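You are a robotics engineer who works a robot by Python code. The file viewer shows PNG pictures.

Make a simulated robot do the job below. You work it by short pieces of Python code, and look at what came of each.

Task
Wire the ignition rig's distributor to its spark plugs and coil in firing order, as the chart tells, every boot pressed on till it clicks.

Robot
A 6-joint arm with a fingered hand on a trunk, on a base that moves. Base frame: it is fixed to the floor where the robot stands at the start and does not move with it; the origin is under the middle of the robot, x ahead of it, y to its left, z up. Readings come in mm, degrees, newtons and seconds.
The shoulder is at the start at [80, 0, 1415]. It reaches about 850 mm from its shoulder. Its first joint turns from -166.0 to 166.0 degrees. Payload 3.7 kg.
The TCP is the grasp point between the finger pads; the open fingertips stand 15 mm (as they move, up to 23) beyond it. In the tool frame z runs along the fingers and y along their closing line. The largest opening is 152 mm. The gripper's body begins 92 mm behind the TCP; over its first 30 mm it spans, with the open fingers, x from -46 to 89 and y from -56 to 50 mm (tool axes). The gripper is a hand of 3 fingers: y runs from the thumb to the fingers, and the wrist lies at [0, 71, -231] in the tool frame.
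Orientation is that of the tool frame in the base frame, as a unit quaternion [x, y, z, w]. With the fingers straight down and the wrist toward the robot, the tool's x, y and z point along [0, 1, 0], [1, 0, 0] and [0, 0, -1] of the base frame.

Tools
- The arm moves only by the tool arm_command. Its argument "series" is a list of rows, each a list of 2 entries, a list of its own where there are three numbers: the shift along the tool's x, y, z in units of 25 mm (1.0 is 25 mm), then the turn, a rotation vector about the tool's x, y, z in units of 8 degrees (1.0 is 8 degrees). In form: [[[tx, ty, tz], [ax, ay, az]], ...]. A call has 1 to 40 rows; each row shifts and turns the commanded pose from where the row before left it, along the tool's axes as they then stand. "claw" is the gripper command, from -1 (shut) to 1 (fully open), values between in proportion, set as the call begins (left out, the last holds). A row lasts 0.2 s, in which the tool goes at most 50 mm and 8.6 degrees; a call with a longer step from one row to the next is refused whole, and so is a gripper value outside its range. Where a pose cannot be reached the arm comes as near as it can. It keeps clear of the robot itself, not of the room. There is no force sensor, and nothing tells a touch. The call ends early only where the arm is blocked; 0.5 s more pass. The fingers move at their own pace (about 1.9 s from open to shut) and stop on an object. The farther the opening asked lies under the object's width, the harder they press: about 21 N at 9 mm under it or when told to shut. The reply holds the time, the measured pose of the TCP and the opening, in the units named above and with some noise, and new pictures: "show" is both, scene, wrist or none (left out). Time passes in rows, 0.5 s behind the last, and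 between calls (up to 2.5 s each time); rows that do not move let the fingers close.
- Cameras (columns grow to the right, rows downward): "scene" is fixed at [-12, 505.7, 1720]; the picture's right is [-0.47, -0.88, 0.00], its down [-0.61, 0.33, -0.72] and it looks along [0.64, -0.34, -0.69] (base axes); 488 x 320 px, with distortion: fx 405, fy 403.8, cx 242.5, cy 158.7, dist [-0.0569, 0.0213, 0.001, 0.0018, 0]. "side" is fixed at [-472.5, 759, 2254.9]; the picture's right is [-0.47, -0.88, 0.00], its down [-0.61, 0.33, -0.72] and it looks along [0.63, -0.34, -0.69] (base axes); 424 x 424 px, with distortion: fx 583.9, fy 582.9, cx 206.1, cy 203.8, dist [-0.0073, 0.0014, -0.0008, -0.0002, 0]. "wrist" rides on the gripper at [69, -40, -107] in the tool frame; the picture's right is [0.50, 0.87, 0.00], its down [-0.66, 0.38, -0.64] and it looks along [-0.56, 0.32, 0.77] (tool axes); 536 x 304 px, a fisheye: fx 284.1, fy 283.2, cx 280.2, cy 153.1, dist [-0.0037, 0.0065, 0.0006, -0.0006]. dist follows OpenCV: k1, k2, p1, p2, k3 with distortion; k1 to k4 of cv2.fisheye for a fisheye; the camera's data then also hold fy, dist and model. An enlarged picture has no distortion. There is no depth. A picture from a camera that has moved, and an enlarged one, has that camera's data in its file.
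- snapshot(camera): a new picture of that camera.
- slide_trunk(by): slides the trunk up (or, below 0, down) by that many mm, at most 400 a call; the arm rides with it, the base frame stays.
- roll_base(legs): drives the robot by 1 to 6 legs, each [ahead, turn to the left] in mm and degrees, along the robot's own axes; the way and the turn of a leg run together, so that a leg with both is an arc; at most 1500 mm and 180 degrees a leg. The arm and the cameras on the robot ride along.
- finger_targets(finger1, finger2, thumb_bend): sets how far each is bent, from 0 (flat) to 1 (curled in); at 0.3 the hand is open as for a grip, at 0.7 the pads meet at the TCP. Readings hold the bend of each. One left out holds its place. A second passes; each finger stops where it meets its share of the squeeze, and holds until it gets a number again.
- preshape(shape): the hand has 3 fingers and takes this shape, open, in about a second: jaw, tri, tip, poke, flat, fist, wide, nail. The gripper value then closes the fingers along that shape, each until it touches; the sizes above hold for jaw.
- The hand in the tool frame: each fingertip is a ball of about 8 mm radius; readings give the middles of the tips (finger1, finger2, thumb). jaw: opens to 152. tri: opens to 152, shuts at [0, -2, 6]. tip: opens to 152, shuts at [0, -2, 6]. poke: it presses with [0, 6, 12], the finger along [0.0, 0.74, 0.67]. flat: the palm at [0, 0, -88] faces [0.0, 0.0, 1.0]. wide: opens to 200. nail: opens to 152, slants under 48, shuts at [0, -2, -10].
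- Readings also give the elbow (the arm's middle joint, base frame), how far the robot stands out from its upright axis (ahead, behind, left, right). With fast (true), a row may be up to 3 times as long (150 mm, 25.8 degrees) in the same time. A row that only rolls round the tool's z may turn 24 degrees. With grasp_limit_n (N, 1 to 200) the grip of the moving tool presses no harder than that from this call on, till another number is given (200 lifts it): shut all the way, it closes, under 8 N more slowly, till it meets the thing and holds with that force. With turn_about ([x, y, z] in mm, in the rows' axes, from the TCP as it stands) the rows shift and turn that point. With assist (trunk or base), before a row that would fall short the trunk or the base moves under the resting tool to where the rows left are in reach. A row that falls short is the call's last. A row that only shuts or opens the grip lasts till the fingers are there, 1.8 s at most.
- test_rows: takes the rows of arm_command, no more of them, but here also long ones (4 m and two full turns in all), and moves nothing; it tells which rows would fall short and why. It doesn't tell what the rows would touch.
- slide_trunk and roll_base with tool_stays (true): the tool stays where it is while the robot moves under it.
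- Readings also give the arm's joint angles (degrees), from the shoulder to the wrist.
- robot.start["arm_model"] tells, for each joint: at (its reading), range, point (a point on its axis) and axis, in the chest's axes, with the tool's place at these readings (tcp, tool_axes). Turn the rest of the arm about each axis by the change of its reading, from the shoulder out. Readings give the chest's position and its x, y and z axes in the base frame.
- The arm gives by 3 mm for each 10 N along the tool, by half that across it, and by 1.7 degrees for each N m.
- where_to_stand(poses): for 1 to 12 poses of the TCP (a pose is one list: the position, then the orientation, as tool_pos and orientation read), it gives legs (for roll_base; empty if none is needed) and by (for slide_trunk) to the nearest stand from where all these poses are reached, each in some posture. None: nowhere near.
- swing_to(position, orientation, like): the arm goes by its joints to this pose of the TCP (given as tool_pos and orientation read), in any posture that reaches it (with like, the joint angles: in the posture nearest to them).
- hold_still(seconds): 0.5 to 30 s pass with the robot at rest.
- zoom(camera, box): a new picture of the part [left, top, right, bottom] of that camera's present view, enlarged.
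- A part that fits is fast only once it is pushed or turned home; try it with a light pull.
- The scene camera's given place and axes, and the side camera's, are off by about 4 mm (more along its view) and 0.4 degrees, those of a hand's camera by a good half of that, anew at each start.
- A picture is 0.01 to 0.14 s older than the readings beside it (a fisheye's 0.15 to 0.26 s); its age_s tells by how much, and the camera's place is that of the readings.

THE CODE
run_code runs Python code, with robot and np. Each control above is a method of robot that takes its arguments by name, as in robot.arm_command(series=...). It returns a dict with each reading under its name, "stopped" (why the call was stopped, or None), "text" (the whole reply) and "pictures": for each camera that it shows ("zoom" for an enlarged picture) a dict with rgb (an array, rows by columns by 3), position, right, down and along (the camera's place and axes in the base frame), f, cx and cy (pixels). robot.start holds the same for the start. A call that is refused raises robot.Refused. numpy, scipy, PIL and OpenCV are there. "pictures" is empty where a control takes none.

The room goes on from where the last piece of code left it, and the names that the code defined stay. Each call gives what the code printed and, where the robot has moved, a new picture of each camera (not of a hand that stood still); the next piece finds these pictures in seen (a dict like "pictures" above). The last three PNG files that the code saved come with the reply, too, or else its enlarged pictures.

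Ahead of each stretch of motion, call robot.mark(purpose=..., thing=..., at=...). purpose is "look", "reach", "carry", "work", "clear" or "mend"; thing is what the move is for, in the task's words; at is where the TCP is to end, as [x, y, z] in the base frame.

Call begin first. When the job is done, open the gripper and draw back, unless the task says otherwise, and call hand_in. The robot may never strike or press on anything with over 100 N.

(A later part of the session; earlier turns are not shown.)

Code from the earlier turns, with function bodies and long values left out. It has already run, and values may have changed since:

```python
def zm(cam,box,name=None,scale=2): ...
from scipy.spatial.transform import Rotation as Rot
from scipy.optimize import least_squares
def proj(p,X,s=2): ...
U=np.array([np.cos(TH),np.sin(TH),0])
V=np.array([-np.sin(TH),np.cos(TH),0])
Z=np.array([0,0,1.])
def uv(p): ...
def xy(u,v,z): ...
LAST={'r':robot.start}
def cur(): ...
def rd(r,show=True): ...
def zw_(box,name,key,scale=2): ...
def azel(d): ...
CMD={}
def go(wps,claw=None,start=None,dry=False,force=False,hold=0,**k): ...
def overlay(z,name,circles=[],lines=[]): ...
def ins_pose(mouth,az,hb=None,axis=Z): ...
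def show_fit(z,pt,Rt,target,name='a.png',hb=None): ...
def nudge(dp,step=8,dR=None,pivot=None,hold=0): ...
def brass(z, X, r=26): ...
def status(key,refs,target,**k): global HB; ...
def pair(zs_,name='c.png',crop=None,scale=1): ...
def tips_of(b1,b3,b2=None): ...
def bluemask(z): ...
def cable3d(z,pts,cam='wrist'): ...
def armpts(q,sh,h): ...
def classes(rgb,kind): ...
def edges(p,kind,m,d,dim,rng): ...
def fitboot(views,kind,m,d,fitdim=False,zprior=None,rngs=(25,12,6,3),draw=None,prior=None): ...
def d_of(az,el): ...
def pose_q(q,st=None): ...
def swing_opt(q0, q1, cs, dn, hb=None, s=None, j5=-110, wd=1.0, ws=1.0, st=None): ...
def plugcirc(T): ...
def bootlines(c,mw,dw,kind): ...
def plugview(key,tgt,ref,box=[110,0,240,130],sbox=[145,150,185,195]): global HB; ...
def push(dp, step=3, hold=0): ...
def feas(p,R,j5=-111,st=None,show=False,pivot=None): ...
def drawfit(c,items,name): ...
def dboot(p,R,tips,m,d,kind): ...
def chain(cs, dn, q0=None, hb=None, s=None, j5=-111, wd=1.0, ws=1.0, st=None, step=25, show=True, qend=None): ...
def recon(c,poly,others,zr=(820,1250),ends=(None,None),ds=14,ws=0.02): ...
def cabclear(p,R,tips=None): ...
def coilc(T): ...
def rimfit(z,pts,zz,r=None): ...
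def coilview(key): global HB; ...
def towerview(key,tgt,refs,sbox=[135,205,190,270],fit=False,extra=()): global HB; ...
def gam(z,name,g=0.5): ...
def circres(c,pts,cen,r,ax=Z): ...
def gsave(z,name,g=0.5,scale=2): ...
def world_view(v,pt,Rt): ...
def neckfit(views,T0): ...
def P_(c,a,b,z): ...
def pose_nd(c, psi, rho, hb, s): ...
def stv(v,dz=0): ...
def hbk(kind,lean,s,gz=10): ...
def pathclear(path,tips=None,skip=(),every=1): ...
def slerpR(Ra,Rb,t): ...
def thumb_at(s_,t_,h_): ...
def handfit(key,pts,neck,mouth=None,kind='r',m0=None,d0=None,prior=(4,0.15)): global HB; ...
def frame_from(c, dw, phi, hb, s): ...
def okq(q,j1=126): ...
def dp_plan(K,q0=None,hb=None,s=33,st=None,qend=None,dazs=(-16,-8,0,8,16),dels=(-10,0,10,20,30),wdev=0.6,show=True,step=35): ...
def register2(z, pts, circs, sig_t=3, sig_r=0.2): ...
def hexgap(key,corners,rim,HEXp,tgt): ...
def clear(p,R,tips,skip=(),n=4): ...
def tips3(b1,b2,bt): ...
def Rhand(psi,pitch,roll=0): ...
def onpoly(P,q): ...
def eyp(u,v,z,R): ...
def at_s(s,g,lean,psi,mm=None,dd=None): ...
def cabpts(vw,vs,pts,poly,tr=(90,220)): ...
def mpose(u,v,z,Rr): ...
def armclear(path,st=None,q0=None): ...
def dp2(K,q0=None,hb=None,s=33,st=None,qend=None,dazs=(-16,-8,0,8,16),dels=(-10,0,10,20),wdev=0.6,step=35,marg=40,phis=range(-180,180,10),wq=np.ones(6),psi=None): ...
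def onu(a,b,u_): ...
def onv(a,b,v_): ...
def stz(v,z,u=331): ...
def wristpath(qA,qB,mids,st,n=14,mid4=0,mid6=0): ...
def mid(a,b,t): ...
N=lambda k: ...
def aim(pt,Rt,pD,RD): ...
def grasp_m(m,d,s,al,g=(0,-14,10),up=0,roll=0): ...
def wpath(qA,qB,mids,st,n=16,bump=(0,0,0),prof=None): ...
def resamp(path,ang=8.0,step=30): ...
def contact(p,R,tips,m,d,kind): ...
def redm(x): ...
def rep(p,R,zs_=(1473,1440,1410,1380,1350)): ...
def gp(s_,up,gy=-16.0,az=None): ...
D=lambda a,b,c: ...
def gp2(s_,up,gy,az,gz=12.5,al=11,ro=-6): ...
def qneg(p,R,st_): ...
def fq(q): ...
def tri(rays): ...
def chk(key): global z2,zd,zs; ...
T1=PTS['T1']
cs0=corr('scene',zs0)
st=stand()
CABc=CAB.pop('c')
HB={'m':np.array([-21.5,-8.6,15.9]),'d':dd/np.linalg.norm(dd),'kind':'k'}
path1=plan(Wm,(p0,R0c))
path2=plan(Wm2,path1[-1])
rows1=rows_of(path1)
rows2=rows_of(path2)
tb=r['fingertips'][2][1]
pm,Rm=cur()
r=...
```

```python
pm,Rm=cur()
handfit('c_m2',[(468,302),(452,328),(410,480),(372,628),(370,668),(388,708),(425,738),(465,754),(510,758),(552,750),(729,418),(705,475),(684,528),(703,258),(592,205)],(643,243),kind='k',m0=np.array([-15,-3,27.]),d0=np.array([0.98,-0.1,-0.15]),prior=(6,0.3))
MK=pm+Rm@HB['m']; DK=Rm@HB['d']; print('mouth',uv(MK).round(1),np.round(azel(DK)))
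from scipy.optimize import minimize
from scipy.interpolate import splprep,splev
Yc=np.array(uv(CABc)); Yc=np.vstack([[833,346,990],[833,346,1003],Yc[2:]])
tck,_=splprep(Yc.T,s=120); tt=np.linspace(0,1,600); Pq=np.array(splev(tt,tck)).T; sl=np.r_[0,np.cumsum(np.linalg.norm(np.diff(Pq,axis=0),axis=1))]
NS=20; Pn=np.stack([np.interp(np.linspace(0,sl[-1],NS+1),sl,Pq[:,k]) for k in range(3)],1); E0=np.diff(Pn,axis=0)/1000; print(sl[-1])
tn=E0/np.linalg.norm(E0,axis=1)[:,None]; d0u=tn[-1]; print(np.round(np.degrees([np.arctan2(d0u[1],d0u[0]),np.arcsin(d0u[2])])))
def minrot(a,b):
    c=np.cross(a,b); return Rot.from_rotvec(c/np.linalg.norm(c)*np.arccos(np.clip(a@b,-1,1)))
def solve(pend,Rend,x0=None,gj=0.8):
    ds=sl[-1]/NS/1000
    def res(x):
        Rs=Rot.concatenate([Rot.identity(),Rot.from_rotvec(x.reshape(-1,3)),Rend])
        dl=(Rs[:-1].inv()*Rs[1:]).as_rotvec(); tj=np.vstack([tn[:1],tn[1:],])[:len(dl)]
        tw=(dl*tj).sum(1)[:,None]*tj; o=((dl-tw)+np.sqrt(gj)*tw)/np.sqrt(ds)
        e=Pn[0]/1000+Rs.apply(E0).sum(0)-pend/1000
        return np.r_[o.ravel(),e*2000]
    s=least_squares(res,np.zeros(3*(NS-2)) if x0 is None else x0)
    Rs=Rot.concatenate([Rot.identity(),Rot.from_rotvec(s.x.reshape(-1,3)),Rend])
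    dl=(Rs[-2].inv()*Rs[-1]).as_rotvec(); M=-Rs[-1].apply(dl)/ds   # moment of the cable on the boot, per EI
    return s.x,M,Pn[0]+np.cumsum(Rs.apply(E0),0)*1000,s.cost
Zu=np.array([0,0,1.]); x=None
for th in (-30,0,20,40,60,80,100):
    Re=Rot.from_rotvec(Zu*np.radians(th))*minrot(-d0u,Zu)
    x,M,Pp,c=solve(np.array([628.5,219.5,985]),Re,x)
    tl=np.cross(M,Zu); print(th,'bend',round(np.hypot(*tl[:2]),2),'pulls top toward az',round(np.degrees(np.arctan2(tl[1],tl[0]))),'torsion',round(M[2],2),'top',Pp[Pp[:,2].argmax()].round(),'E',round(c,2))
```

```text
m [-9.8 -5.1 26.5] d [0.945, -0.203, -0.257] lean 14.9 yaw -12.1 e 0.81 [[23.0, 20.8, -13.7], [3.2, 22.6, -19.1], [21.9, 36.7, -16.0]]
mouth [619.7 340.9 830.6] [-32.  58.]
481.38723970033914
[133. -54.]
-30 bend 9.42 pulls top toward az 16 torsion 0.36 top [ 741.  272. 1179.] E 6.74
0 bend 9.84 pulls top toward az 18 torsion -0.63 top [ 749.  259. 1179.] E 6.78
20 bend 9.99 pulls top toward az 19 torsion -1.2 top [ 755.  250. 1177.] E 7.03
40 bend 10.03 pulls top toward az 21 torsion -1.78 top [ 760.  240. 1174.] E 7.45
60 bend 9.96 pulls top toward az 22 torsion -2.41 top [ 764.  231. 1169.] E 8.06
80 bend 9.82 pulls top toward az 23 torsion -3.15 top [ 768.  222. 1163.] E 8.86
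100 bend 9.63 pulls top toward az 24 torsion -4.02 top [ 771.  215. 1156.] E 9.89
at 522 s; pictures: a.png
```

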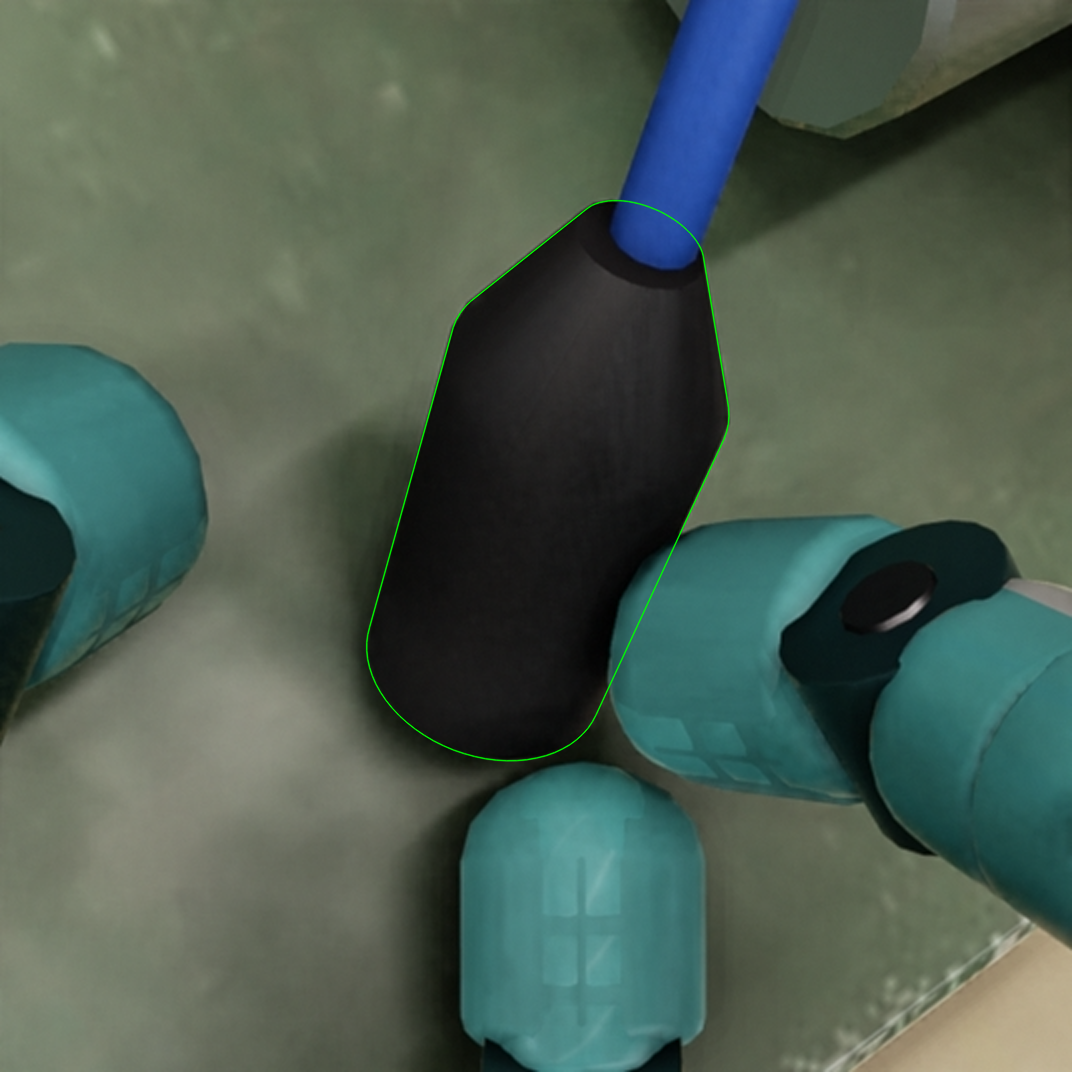

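```python
def du(az,el): return np.array([np.cos(np.radians(el))*np.cos(np.radians(az)),np.cos(np.radians(el))*np.sin(np.radians(az)),np.sin(np.radians(el))])
def load(mouth,ax,th=0,psi=-38,x0=None):
    Re=Rot.from_rotvec(ax*np.radians(th))*minrot(-d0u,ax)
    x,M,Pp,c=solve(np.array(mouth)+ax*46.5,Re,x0)
    f=du(psi,0); f=f-ax*(f@ax); f/=np.linalg.norm(f); y=np.cross(f,ax)
    top=Pp[Pp[:,2].argmax()]
    return x,'Mx(tors) %.1f My(+lean) %.1f Mz(yaw) %.1f'%(M@ax,M@y,M@f),top.round(),Pp
x=None; T1u=uv(T1)
for nm,mo,ax in (('k8',(594,290,942),du(-30,77)),('hover19',T1u+[0,0,19],du(0,89.9)),('hover4',T1u+[0,0,4],du(0,89.9)),('seat',T1u+[0,0,-20],du(0,89.9)),('tilt12',T1u+[0,0,4],du(20,78)),('tilt20',T1u+[0,0,4],du(20,70)),('near',T1u+[-25,15,10],du(20,72)),('crept',T1u+[2,-7,7],du(115,66))):
    x,s_,top,Pp=load(mo,ax,x0=x); print(nm,s_,top,proj(cs0,xy(*top)).round())
    if nm=='hover19': Ph=Pp
    if nm=='k8': Pk=Pp
    if nm=='crept': Pc=Pp
overlay(cs0,'a.png',[],[[xy(*q) for q in P_] for P_ in (Ph,Pk,Pc)])
```

```text
k8 Mx(tors) -0.8 My(+lean) -6.9 Mz(yaw) -4.9 [ 746.  249. 1170.] [352. 138.]
hover19 Mx(tors) -0.7 My(+lean) -5.7 Mz(yaw) -8.6 [ 757.  263. 1185.] [316. 124.]
hover4 Mx(tors) -0.6 My(+lean) -5.5 Mz(yaw) -8.1 [ 749.  259. 1179.] [332. 134.]
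seat Mx(tors) -0.5 My(+lean) -5.1 Mz(yaw) -7.4 [ 736.  252. 1166.] [359. 153.]
tilt12 Mx(tors) -0.6 My(+lean) -4.1 Mz(yaw) -5.2 [ 761.  257. 1182.] [323. 120.]
tilt20 Mx(tors) -0.5 My(+lean) -3.2 Mz(yaw) -3.2 [ 767.  254. 1182.] [321. 113.]
near Mx(tors) -0.6 My(+lean) -4.9 Mz(yaw) -4.2 [ 756.  255. 1178.] [331. 126.]
crept Mx(tors) -0.5 My(+lean) -8.3 Mz(yaw) -6.6 [ 728.  292. 1178.] [304. 180.]
at 522 s; pictures: a.png
```

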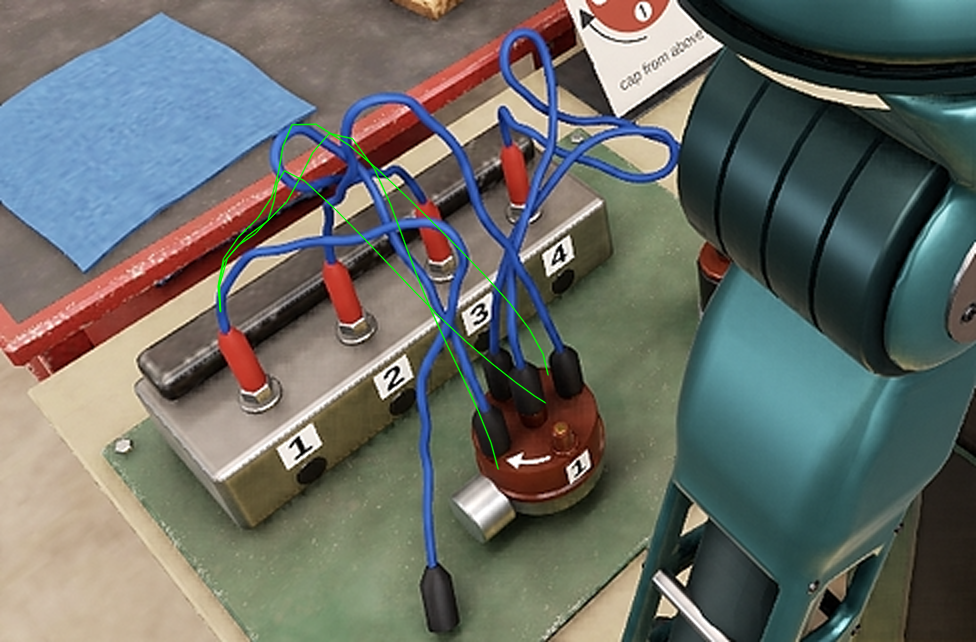

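```python
tipsO=tips3(0.688,0.688,0.53)
for lean in (0,3):
  for psi in (-55,-62,-70):
    hb=hbk('k',lean,24,gz=8); hb['m']=hb['m']+np.array([0,2.0,0])
    p,R=ins_pose(MK,psi,hb,axis=DK); q=qneg(p,R,st)
    print(lean,psi,uv(p).round(),np.round(azel(R[:,2])),np.round(azel(R[:,1])),clear(p,R,tipsO,n=3),None if q is None else q.round(),contact(p,R,tipsO,MK,DK,'k')[:3])
```

```text
0 -55 [616. 333. 858.] [-62. -28.] [-145.   14.] {'board': 9.7, 'table': 15.7, 'vac': 27.0} None (np.float64(-0.4), 0, 34)
0 -62 [617. 335. 858.] [-71. -26.] [-152.   17.] {'board': 10.6, 'table': 16.6, 'vac': 29.2} None (np.float64(-0.4), 18, 14)
0 -70 [617. 337. 859.] [-79. -23.] [-160.   21.] {'board': 8.5, 'table': 14.5, 'vac': 31.5} None (np.float64(-0.4), 18, 14)
3 -55 [617. 333. 858.] [-64. -31.] [-145.   14.] {'board': 11.1, 'table': 17.1, 'vac': 26.5} [  22.   28.   25.  -65.  -67. -140.] (np.float64(-0.5), 0, 34)
3 -62 [617. 335. 859.] [-72. -29.] [-152.   17.] {'board': 10.7, 'table': 16.7, 'vac': 28.7} None (np.float64(-0.5), 0, 34)
3 -70 [617. 337. 859.] [-81. -26.] [-160.   21.] {'board': 8.8, 'table': 14.8, 'vac': 31.1} None (np.float64(-0.5), 0, 34)
at 522 s; pictures: none, as the robot has not moved
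```

```python
hb=hbk('k',2,24,gz=8); hb['m']=hb['m']+np.array([0,1.0,0])
for psi in (-44,-48,-52):
    p,R=ins_pose(MK,psi,hb,axis=DK); q=qneg(p,R,st)
    print(psi,uv(p).round(),np.round(azel(R[:,2])),clear(p,R,tipsO,n=3),None if q is None else q.round())
pG,RG=ins_pose(MK,-48,hb,axis=DK)
pm,Rm=cur(); pc,Rc=aim(pm,Rm,pG,RG)
W=[(CMD['p']-CMD['R'][:,2]*3+CMD['R'][:,1]*3,CMD['R'],4),(pc-Rc[:,2]*13,Rc,6)]
path=go(W,dry=True,start=(CMD['p'],CMD['R']),smooth=False)
if path:
    dlt=pm-CMD['p']
    print([contact(p+dlt,R,LAST['r']['fingertips'],MK,DK,'k')[:2] for p,R in path]); print(pathclear(path))
```

```text
-44 [616. 329. 857.] [-49. -33.] {'board': 8.4, 'table': 14.4, 'vac': 22.7} [  20.   12.   52.  -68.  -64. -147.]
-48 [616. 330. 858.] [-54. -32.] {'board': 9.4, 'table': 15.4, 'vac': 24.3} [  21.   17.   45.  -66.  -66. -146.]
-52 [616. 331. 858.] [-59. -31.] {'board': 10.3, 'table': 16.3, 'vac': 25.8} [  21.   23.   35.  -65.  -68. -143.]
rows 4 nan 0 min [  19.   13.   47.  -65.  -68. -147.] max [  22.   17.   58.  -61.  -67. -138.] end [  19.   17.   47.  -65.  -68. -147.] maxstep 5.0
[(np.float64(1.0), 0), (np.float64(4.6), 0), (np.float64(5.1), 0), (np.float64(5.0), 0), (np.float64(4.9), 0)]
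[('board', (10.3, 0)), ('table', (16.3, 0)), ('vac', (34.3, 4)), ('chart', (44.0, 0)), ('cap', (61.7, 4)), ('T3', (67.1, 4)), ('T1', (87.5, 4))]
at 522 s; pictures: scene, wrist, side
```

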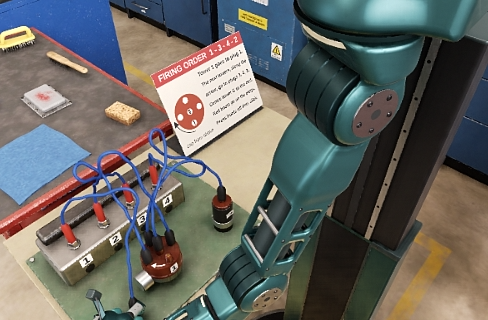

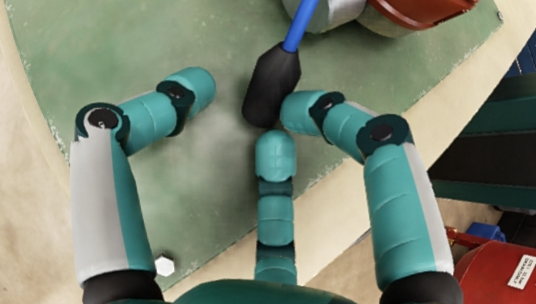

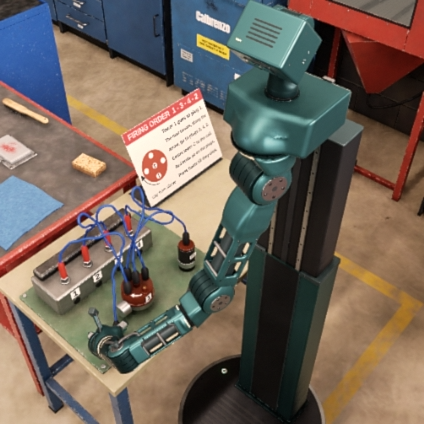

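```python
robot.mark(purpose='mend',thing='grip the black boot of lead 1 anew',at=pc.round().tolist())
W=[W[0],W[1],(pc-Rc[:,2]*3,Rc,6)]
if go(W,start=(CMD['p'],CMD['R']),smooth=False):
    kw=zw_([190,40,350,200],'w.png','c_m3')
```

```text
rows 6 nan 0 min [  19.   13.   46.  -66.  -68. -147.] max [  22.   17.   58.  -61.  -66. -138.] end [  20.   17.   46.  -66.  -66. -146.] maxstep 4.0
t 524.1 stop None pos [467.7, 518.2, 858.3] uv [614.43 331.28 858.3 ] q [20.2, 16.8, 0.0, 45.5, -65.9, -66.5, -146.5] bend [0.68, 0.68, 0.53] tips [[11.4, 5.6, 6.5], [-9.4, 6.1, 6.6], [-0.4, -40.1, 5.8]] w 32.6 chest [307.0, 145.3, 1462.4] base [308.1, 150.5, 110.7]
   err uv [-0.01, -0.12, -0.64] rot(tool) [-0.31, 0.02, -0.25]
at 524 s; pictures: scene, wrist, side, w.png
```

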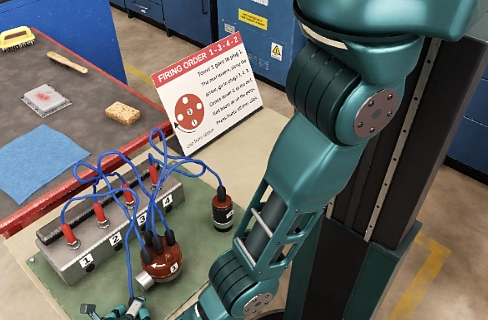

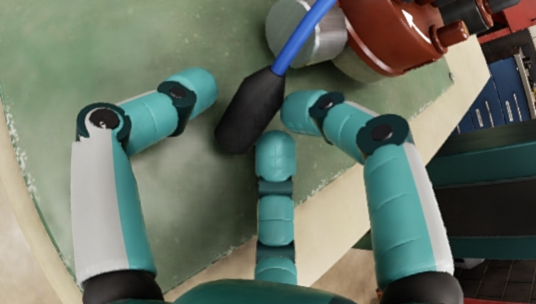

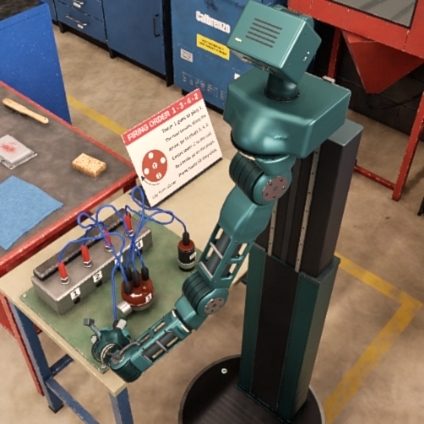

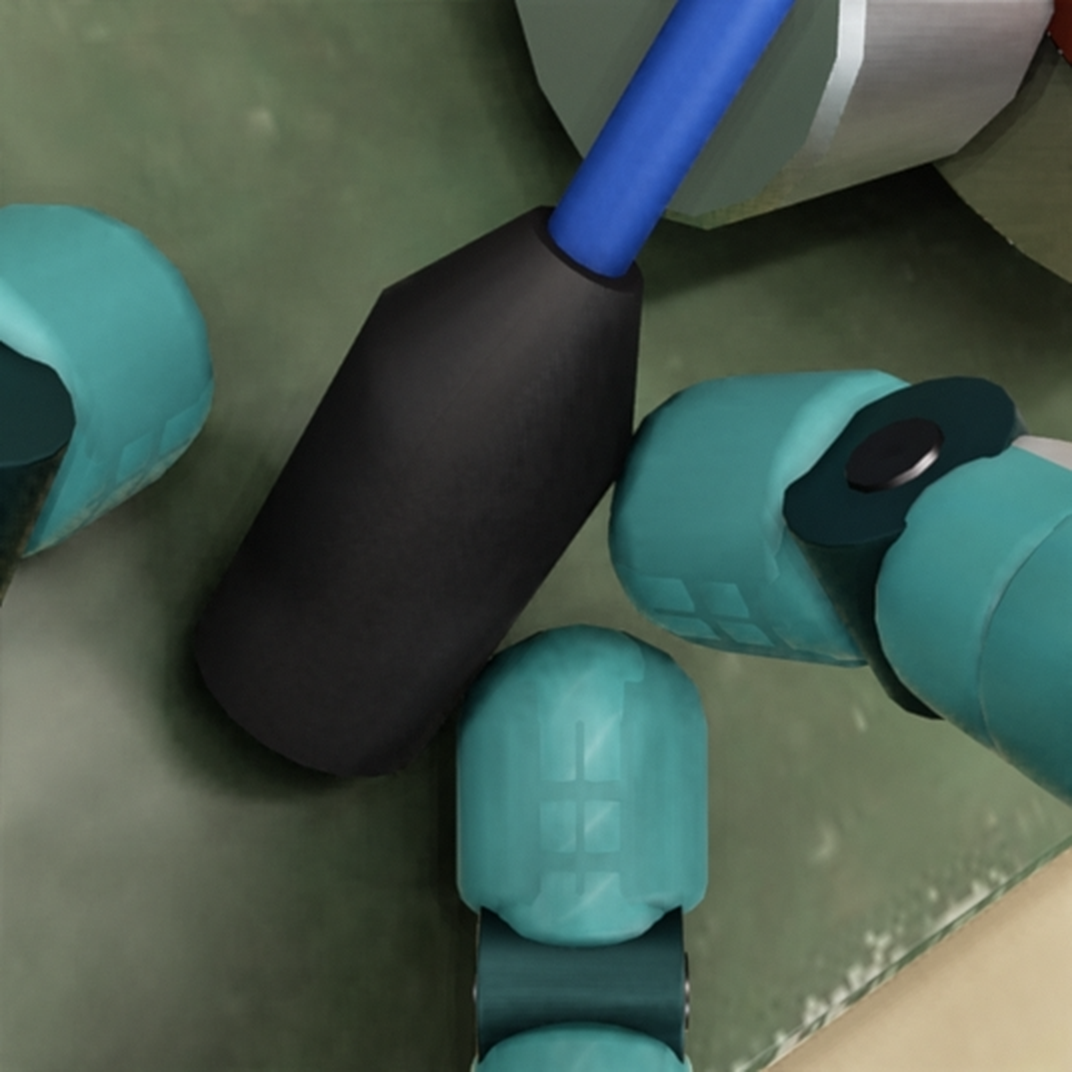

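```python
handfit('c_m3',[(383,290),(290,461),(203,618),(194,648),(205,686),(238,725),(285,757),(335,773),(385,773),(412,757),(510,628),(565,550),(612,485),(641,290),(541,207)],(588,252),kind='k',m0=np.array([-24,-14,12.]),d0=np.array([1,0,-0.03]),prior=(6,0.3))
print(HB['m']+HB['d']*24)
```

```text
m [-23.2 -13.8  12.9] d [0.999, 0.021, -0.031] lean 1.8 yaw 1.2 e 0.91 [[35.2, 19.3, -5.3], [14.4, 20.4, -5.8], [22.4, 27.6, -6.4]]
[  0.8  -13.25  12.12]
at 524 s; pictures: a.png
```

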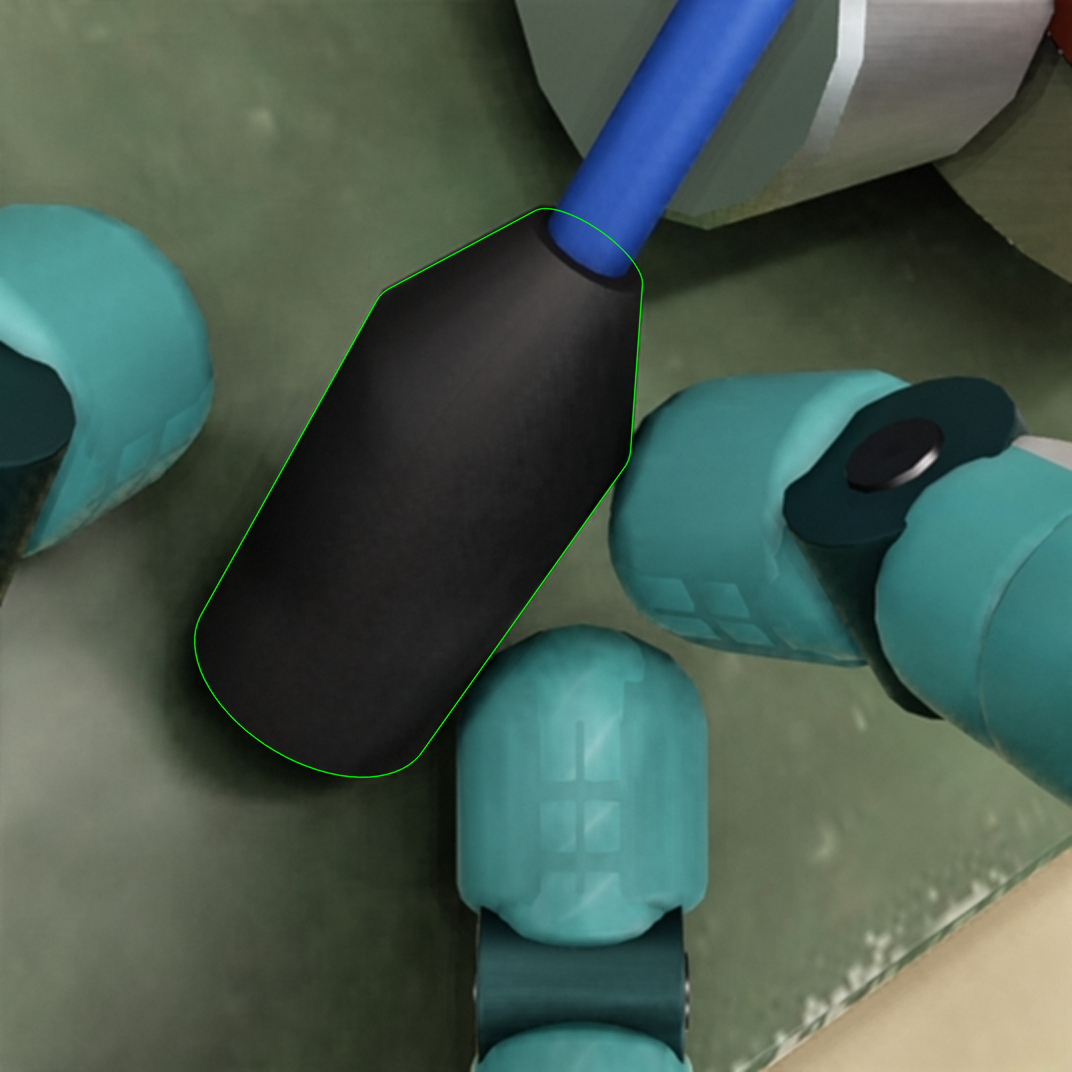

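```python
r=robot.finger_targets(finger1=0.683,finger2=0.672); LAST['r']=r; rd(r)
if push(CMD['R']@np.array([0.6,-0.5,4.6]),step=3):
    kw=zw_([190,40,350,200],'b.png','c_m4')
    r=robot.finger_targets(thumb_bend=0.74); LAST['r']=r; rd(r)
    kw=zw_([190,40,350,200],'w.png','c_m5')
```

```text
t 524.9 stop None pos [467.6, 518.1, 858.3] uv [614.3  331.22 858.3 ] q [20.2, 16.8, 0.0, 45.6, -65.9, -66.5, -146.5] bend [0.68, 0.67, 0.53] tips [[11.4, 5.6, 6.5], [-12.8, 7.2, 7.7], [-0.4, -40.1, 5.8]] w 32.6 chest [306.8, 145.1, 1462.4] base [308.1, 150.5, 110.7]
rows 2 nan 0 min [  20.   17.   45.  -67.  -66. -146.] max [  21.   17.   46.  -66.  -66. -146.] end [  21.   17.   45.  -67.  -66. -146.] maxstep 0.0
t 525.7 stop None pos [469.6, 517.2, 856.6] uv [615.89 329.7  856.6 ] q [20.7, 16.7, 0.0, 45.2, -66.3, -65.8, -146.2] bend [0.68, 0.67, 0.53] tips [[11.4, 5.6, 6.5], [-12.8, 7.2, 7.7], [-0.4, -40.1, 5.8]] w 32.6 chest [306.9, 145.0, 1462.4] base [308.1, 150.5, 110.7]
   err uv [-1.5, 1.3, -0.31] rot(tool) [-0.16, -0.13, -0.34]
t 526.9 stop None pos [469.6, 517.0, 856.4] uv [615.82 329.52 856.4 ] q [20.7, 16.7, 0.0, 45.2, -66.3, -65.8, -146.2] bend [0.67, 0.67, 0.65] tips [[12.2, 7.1, 5.7], [-13.0, 7.7, 5.4], [-0.8, -24.0, 10.0]] w 17.7 chest [306.9, 145.1, 1462.4] base [308.1, 150.5, 110.7]
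at 527 s; pictures: scene, wrist, side, b.png, w.png
```

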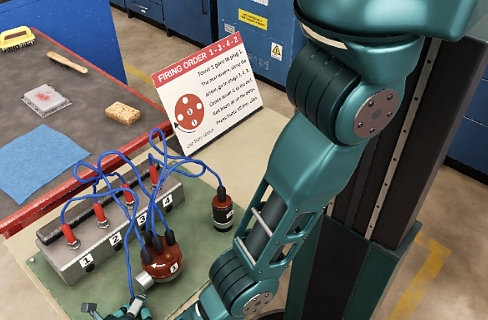

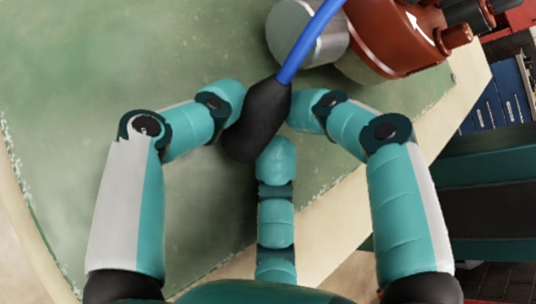

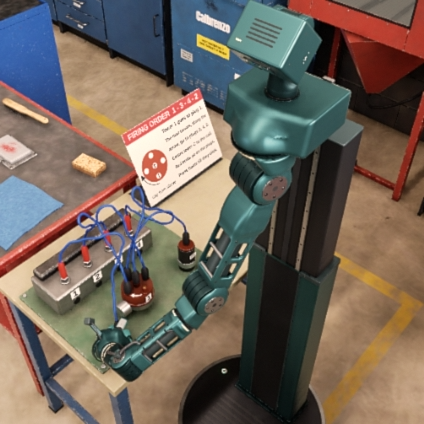

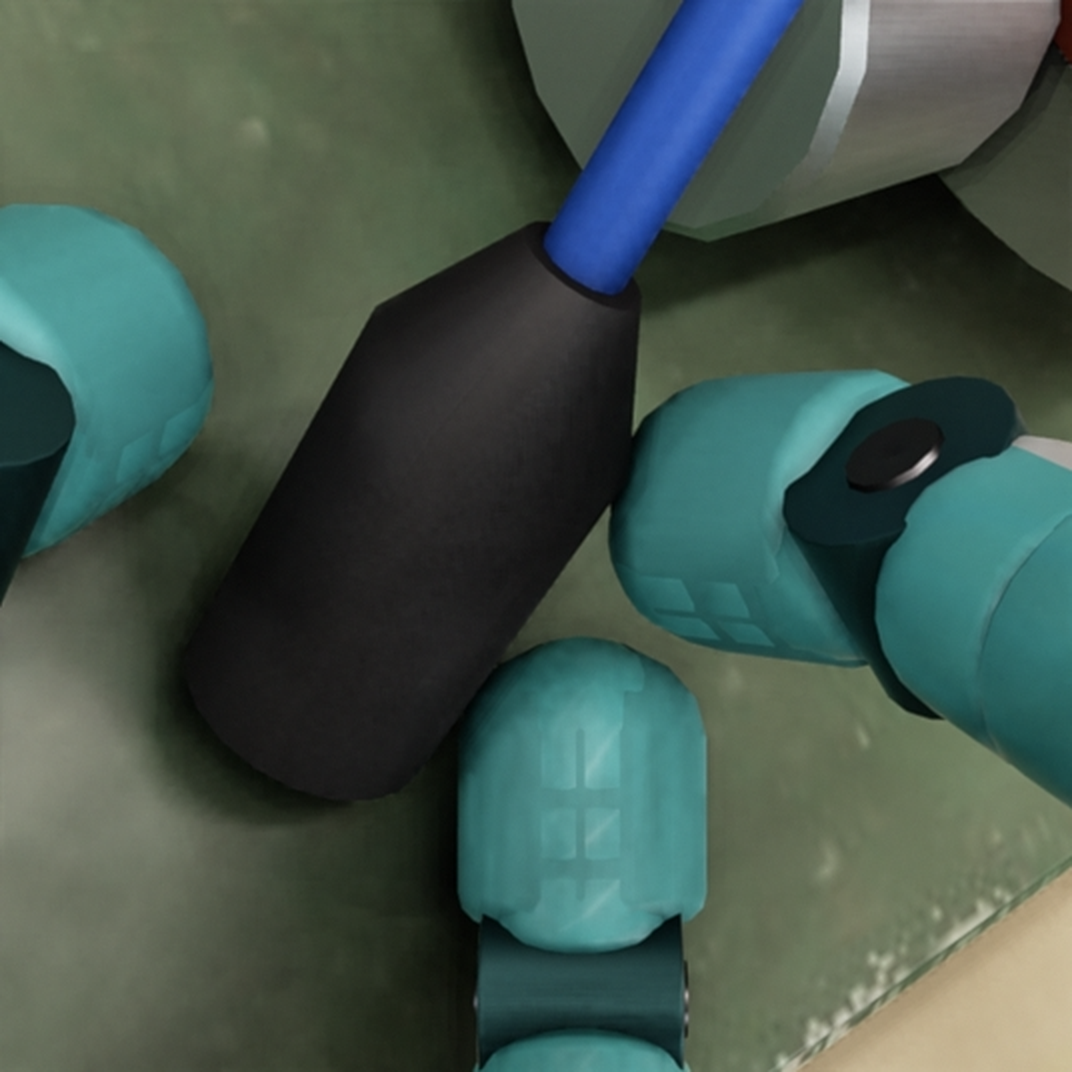

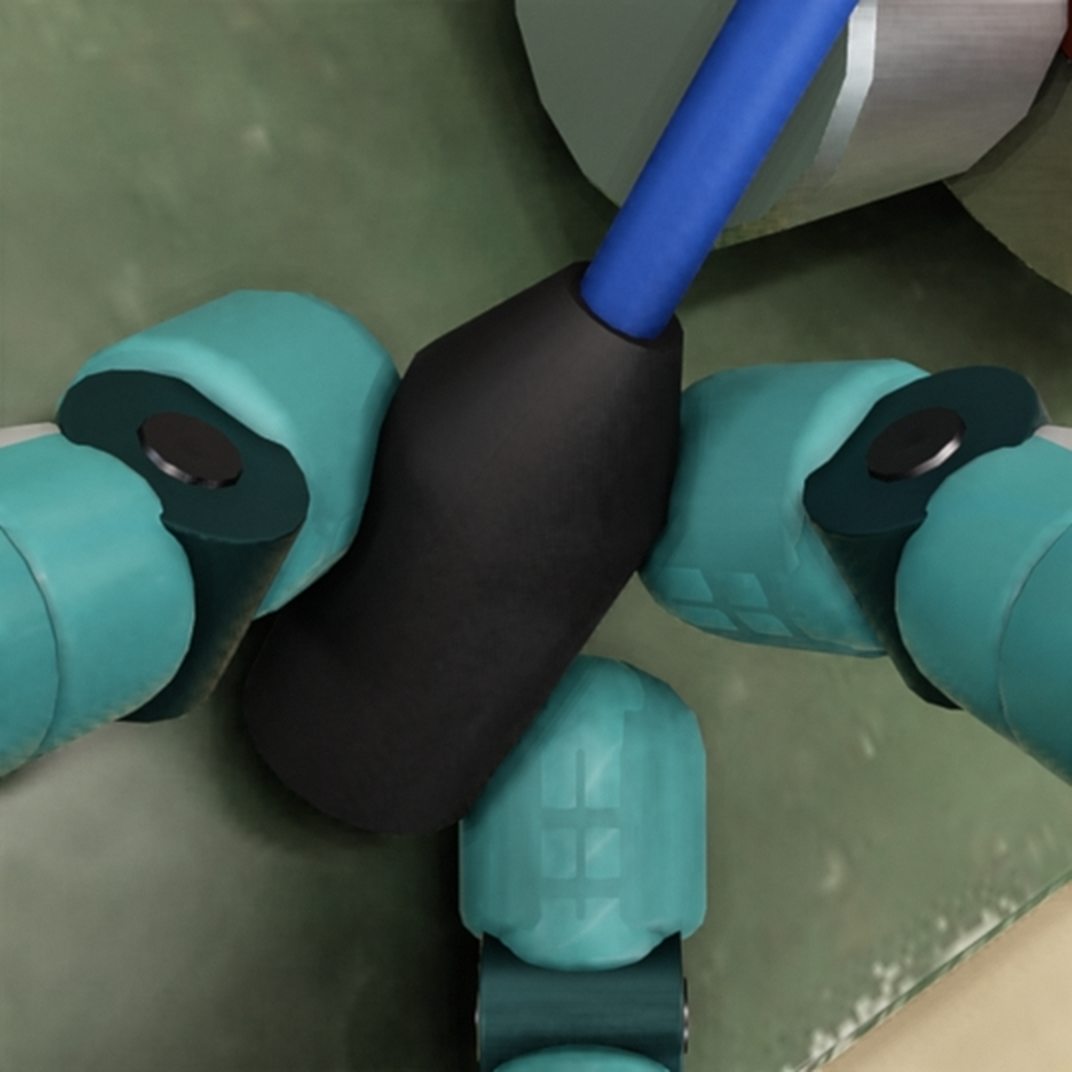

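```python
handfit('c_m5',[(416,353),(404,376),(272,618),(246,680),(243,712),(260,760),(295,797),(345,825),(400,836),(445,829),(530,720),(578,655),(636,572),(683,328),(578,263)],(627,305),kind='k',m0=np.array([-23,-8,9.]),d0=np.array([1,0,-0.02]),prior=(6,0.3))
print(HB['m']+HB['d']*24)
tp=LAST['r']['fingertips']
AXT=d_of(25,79); PSI=-36
K=[(xy(606,328,880),-46,d_of(-28,62)),(xy(596,296,935),-42,d_of(-12,70)),(xy(604,250,952),-38,d_of(12,73)),(T1+Z*9,PSI,AXT)]
W=[ins_pose(M,ps,axis=ax)+(22,) for M,ps,ax in K]
path=go(W,dry=True,start=(CMD['p'],CMD['R']))
if path: print(pathclear(path))
for M,ax in ((T1+Z*9,AXT),(T1-Z*3,AXT),(T1-Z*10,d_of(25,85)),(T1-Z*20,Z)):
    p,R=ins_pose(M,PSI,axis=ax); print(clear(p,R,tp,skip=('T1',)),qneg(p,R,st).round())
```

```text
m [-22.8  -8.7   7.8] d [0.998, -0.022, -0.059] lean 3.4 yaw -1.2 e 0.67 [[34.7, 16.6, -0.0], [9.6, 16.7, -1.8], [22.2, 15.2, 3.5]]
[ 1.13 -9.24  6.38]
rows 10 nan 0 min [  14.  -13.   45.  -84.  -78. -176.] max [  21.   17.   90.  -65.  -66. -146.] end [  20.  -13.   86.  -84.  -66. -168.] maxstep 10.0
TEST: would fall short: row 8 (row 8: joint 6 at its end (1 is at the shoulder); short by 21.0 mm and 4.0 degrees; another posture of the arm reaches the last pose; with assist the robot looks for a place from which the rows are in reach)
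{'TC': 3.0, 'T3': 8.0, 'cap': 27.8, 'T2': 30.4} [  20.  -13.   86.  -84.  -66. -167.]
{'TC': 3.0, 'T3': 5.6, 'cap': 17.3, 'T2': 28.6} [  20.  -12.   82.  -85.  -65. -164.]
{'TC': 4.4, 'T3': 7.9, 'cap': 9.2, 'T2': 28.4} [  19.  -11.   75.  -94.  -68. -153.]
{'cap': -0.0, 'TC': 5.6, 'T3': 9.8, 'T2': 29.7} [  18.   -8.   65. -100.  -72. -143.]
at 527 s; pictures: scene, wrist, side, a.png
```

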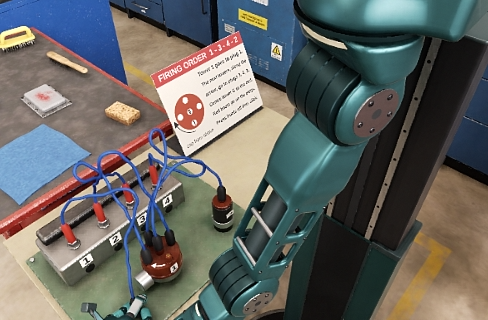

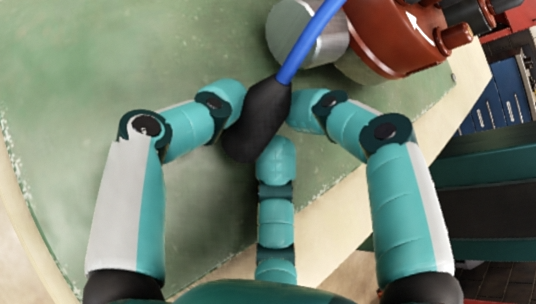

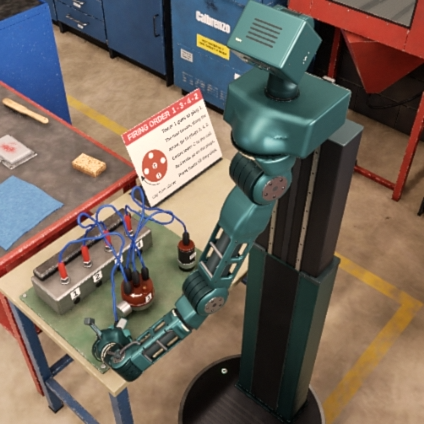

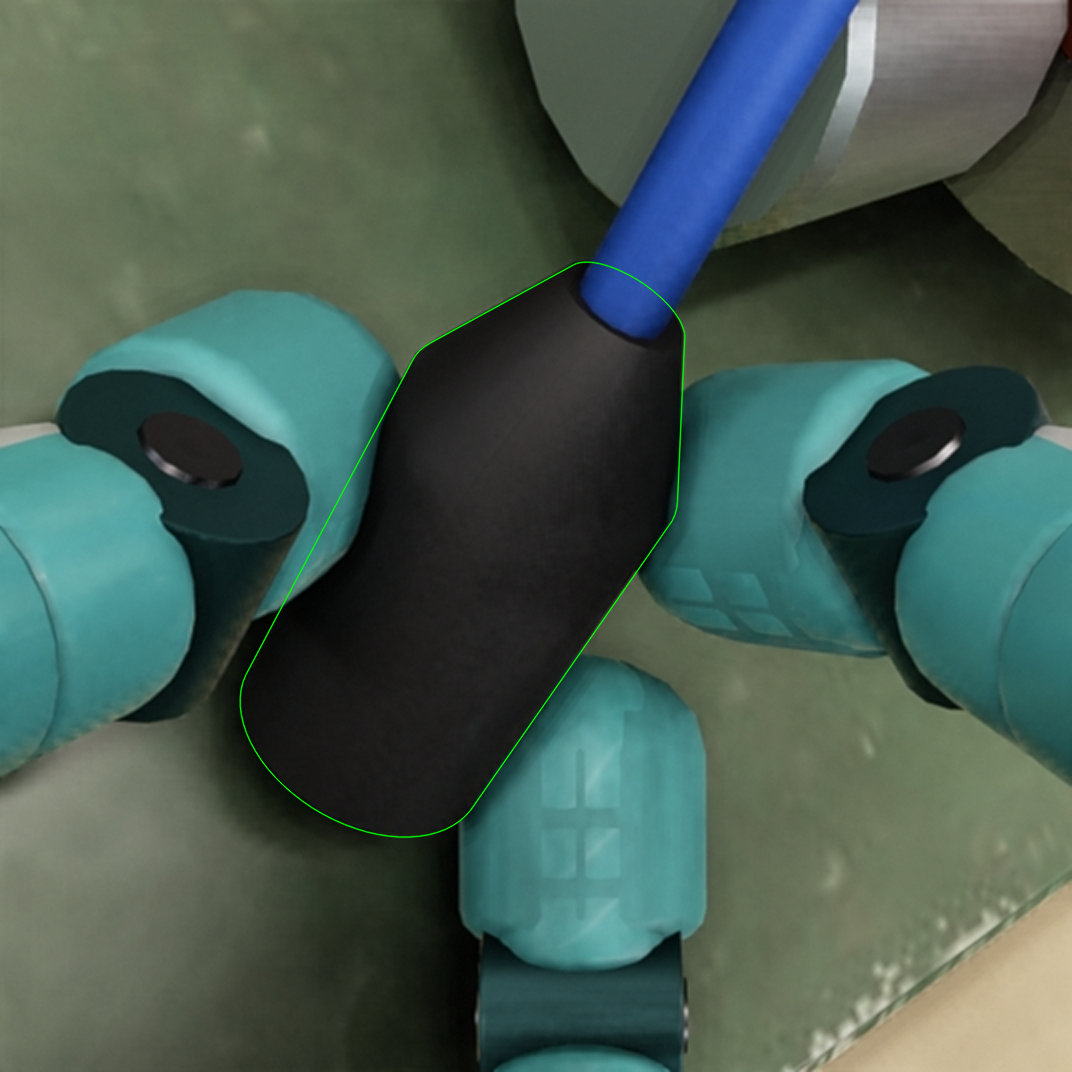

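```python
AXT=d_of(18,79.5)
K=[(xy(606,328,878),-46,d_of(-30,62)),(xy(596,296,925),-42,d_of(-24,70)),(xy(604,250,944),-38,d_of(-5,76)),(T1+Z*9-U*0.5-V*1.2,PSI,AXT)]
W=[ins_pose(M,ps,axis=ax)+(22,) for M,ps,ax in K]; W[-1]=W[-1][:2]+(14,)
path=go(W,dry=True,start=(CMD['p'],CMD['R']))
if path:
    print(pathclear(path)); print([uv(p+R@HB['m']).round().tolist() for p,R in path])
    robot.mark(purpose='carry',thing='black boot of lead 1 to tower 1',at=W[-1][0].round().tolist())
    if pathclear(path)[0][1][0]>1.5 and go(W,start=(CMD['p'],CMD['R'])):
        kw=zw_([190,40,350,200],'w.png','c_u1')
```

```text
rows 10 nan 0 min [  13.  -14.   45.  -84.  -77. -168.] max [  21.   17.   88.  -65.  -65. -146.] end [  20.  -14.   87.  -84.  -65. -167.] maxstep 11.0
[('TC', (2.6, 10)), ('board', (7.7, 0)), ('T3', (9.2, 10)), ('T1', (11.9, 10)), ('table', (13.7, 0)), ('cab_d', (14, 10)), ('cab_b', (15, 10))]
[[617.0, 336.0, 832.0], [612.0, 332.0, 853.0], [607.0, 327.0, 872.0], [603.0, 319.0, 891.0], [600.0, 307.0, 908.0], [598.0, 293.0, 923.0], [600.0, 275.0, 934.0], [604.0, 256.0, 940.0], [611.0, 242.0, 943.0], [619.0, 230.0, 943.0], [628.0, 218.0, 943.0]]
rows 10 nan 0 min [  13.  -14.   45.  -84.  -77. -168.] max [  21.   17.   88.  -65.  -65. -146.] end [  20.  -14.   87.  -84.  -65. -167.] maxstep 11.0
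t 529.4 stop None pos [513.6, 412.0, 966.3] uv [622.05 215.84 966.3 ] q [21.1, -13.4, 0.0, 87.1, -83.6, -65.1, -167.3] bend [0.67, 0.65, 0.66] tips [[12.2, 7.1, 5.7], [-14.3, 7.3, 7.1], [-0.1, -18.1, 8.0]] w 12.3 chest [307.0, 144.9, 1462.4] base [308.1, 150.5, 110.7]
   err uv [0.58, -0.26, -1.24] rot(tool) [-0.29, -0.39, -0.36]
at 530 s; pictures: scene, wrist, side, w.png
```

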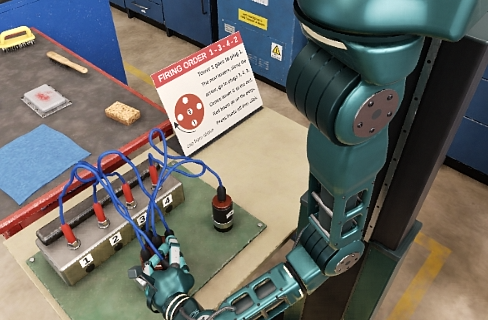

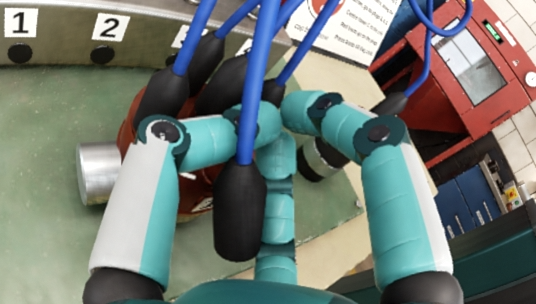

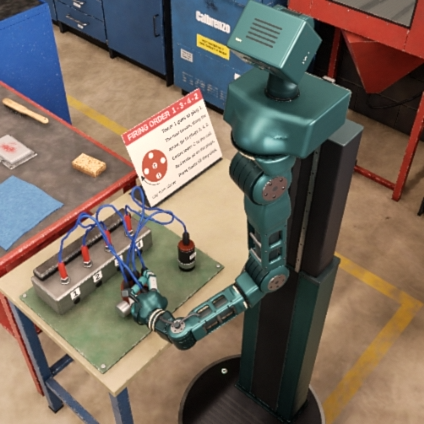

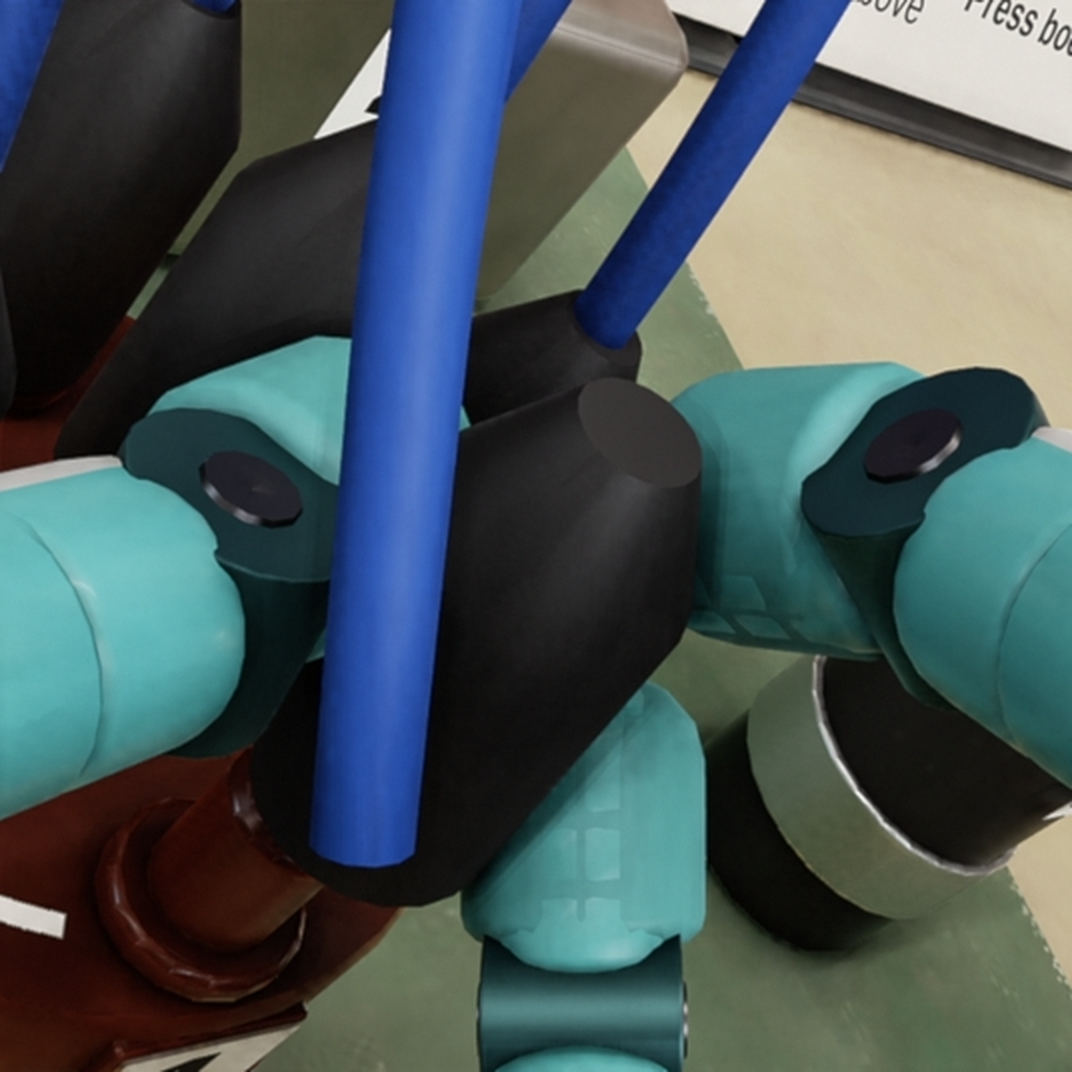

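```python
r=robot.snapshot(camera='wrist'); LAST['r']=r if 'fingertips' in r else LAST['r']; print(r['text'][:600])
kw=zw_([120,40,380,300],'w.png','c_u2'); zs=zm('scene',[105,215,215,320],'s2.png'); zd=zm('side',[95,245,195,345],'s1.png')
```

```text
taken
at 530 s; pictures: w.png, s2.png, s1.png
```

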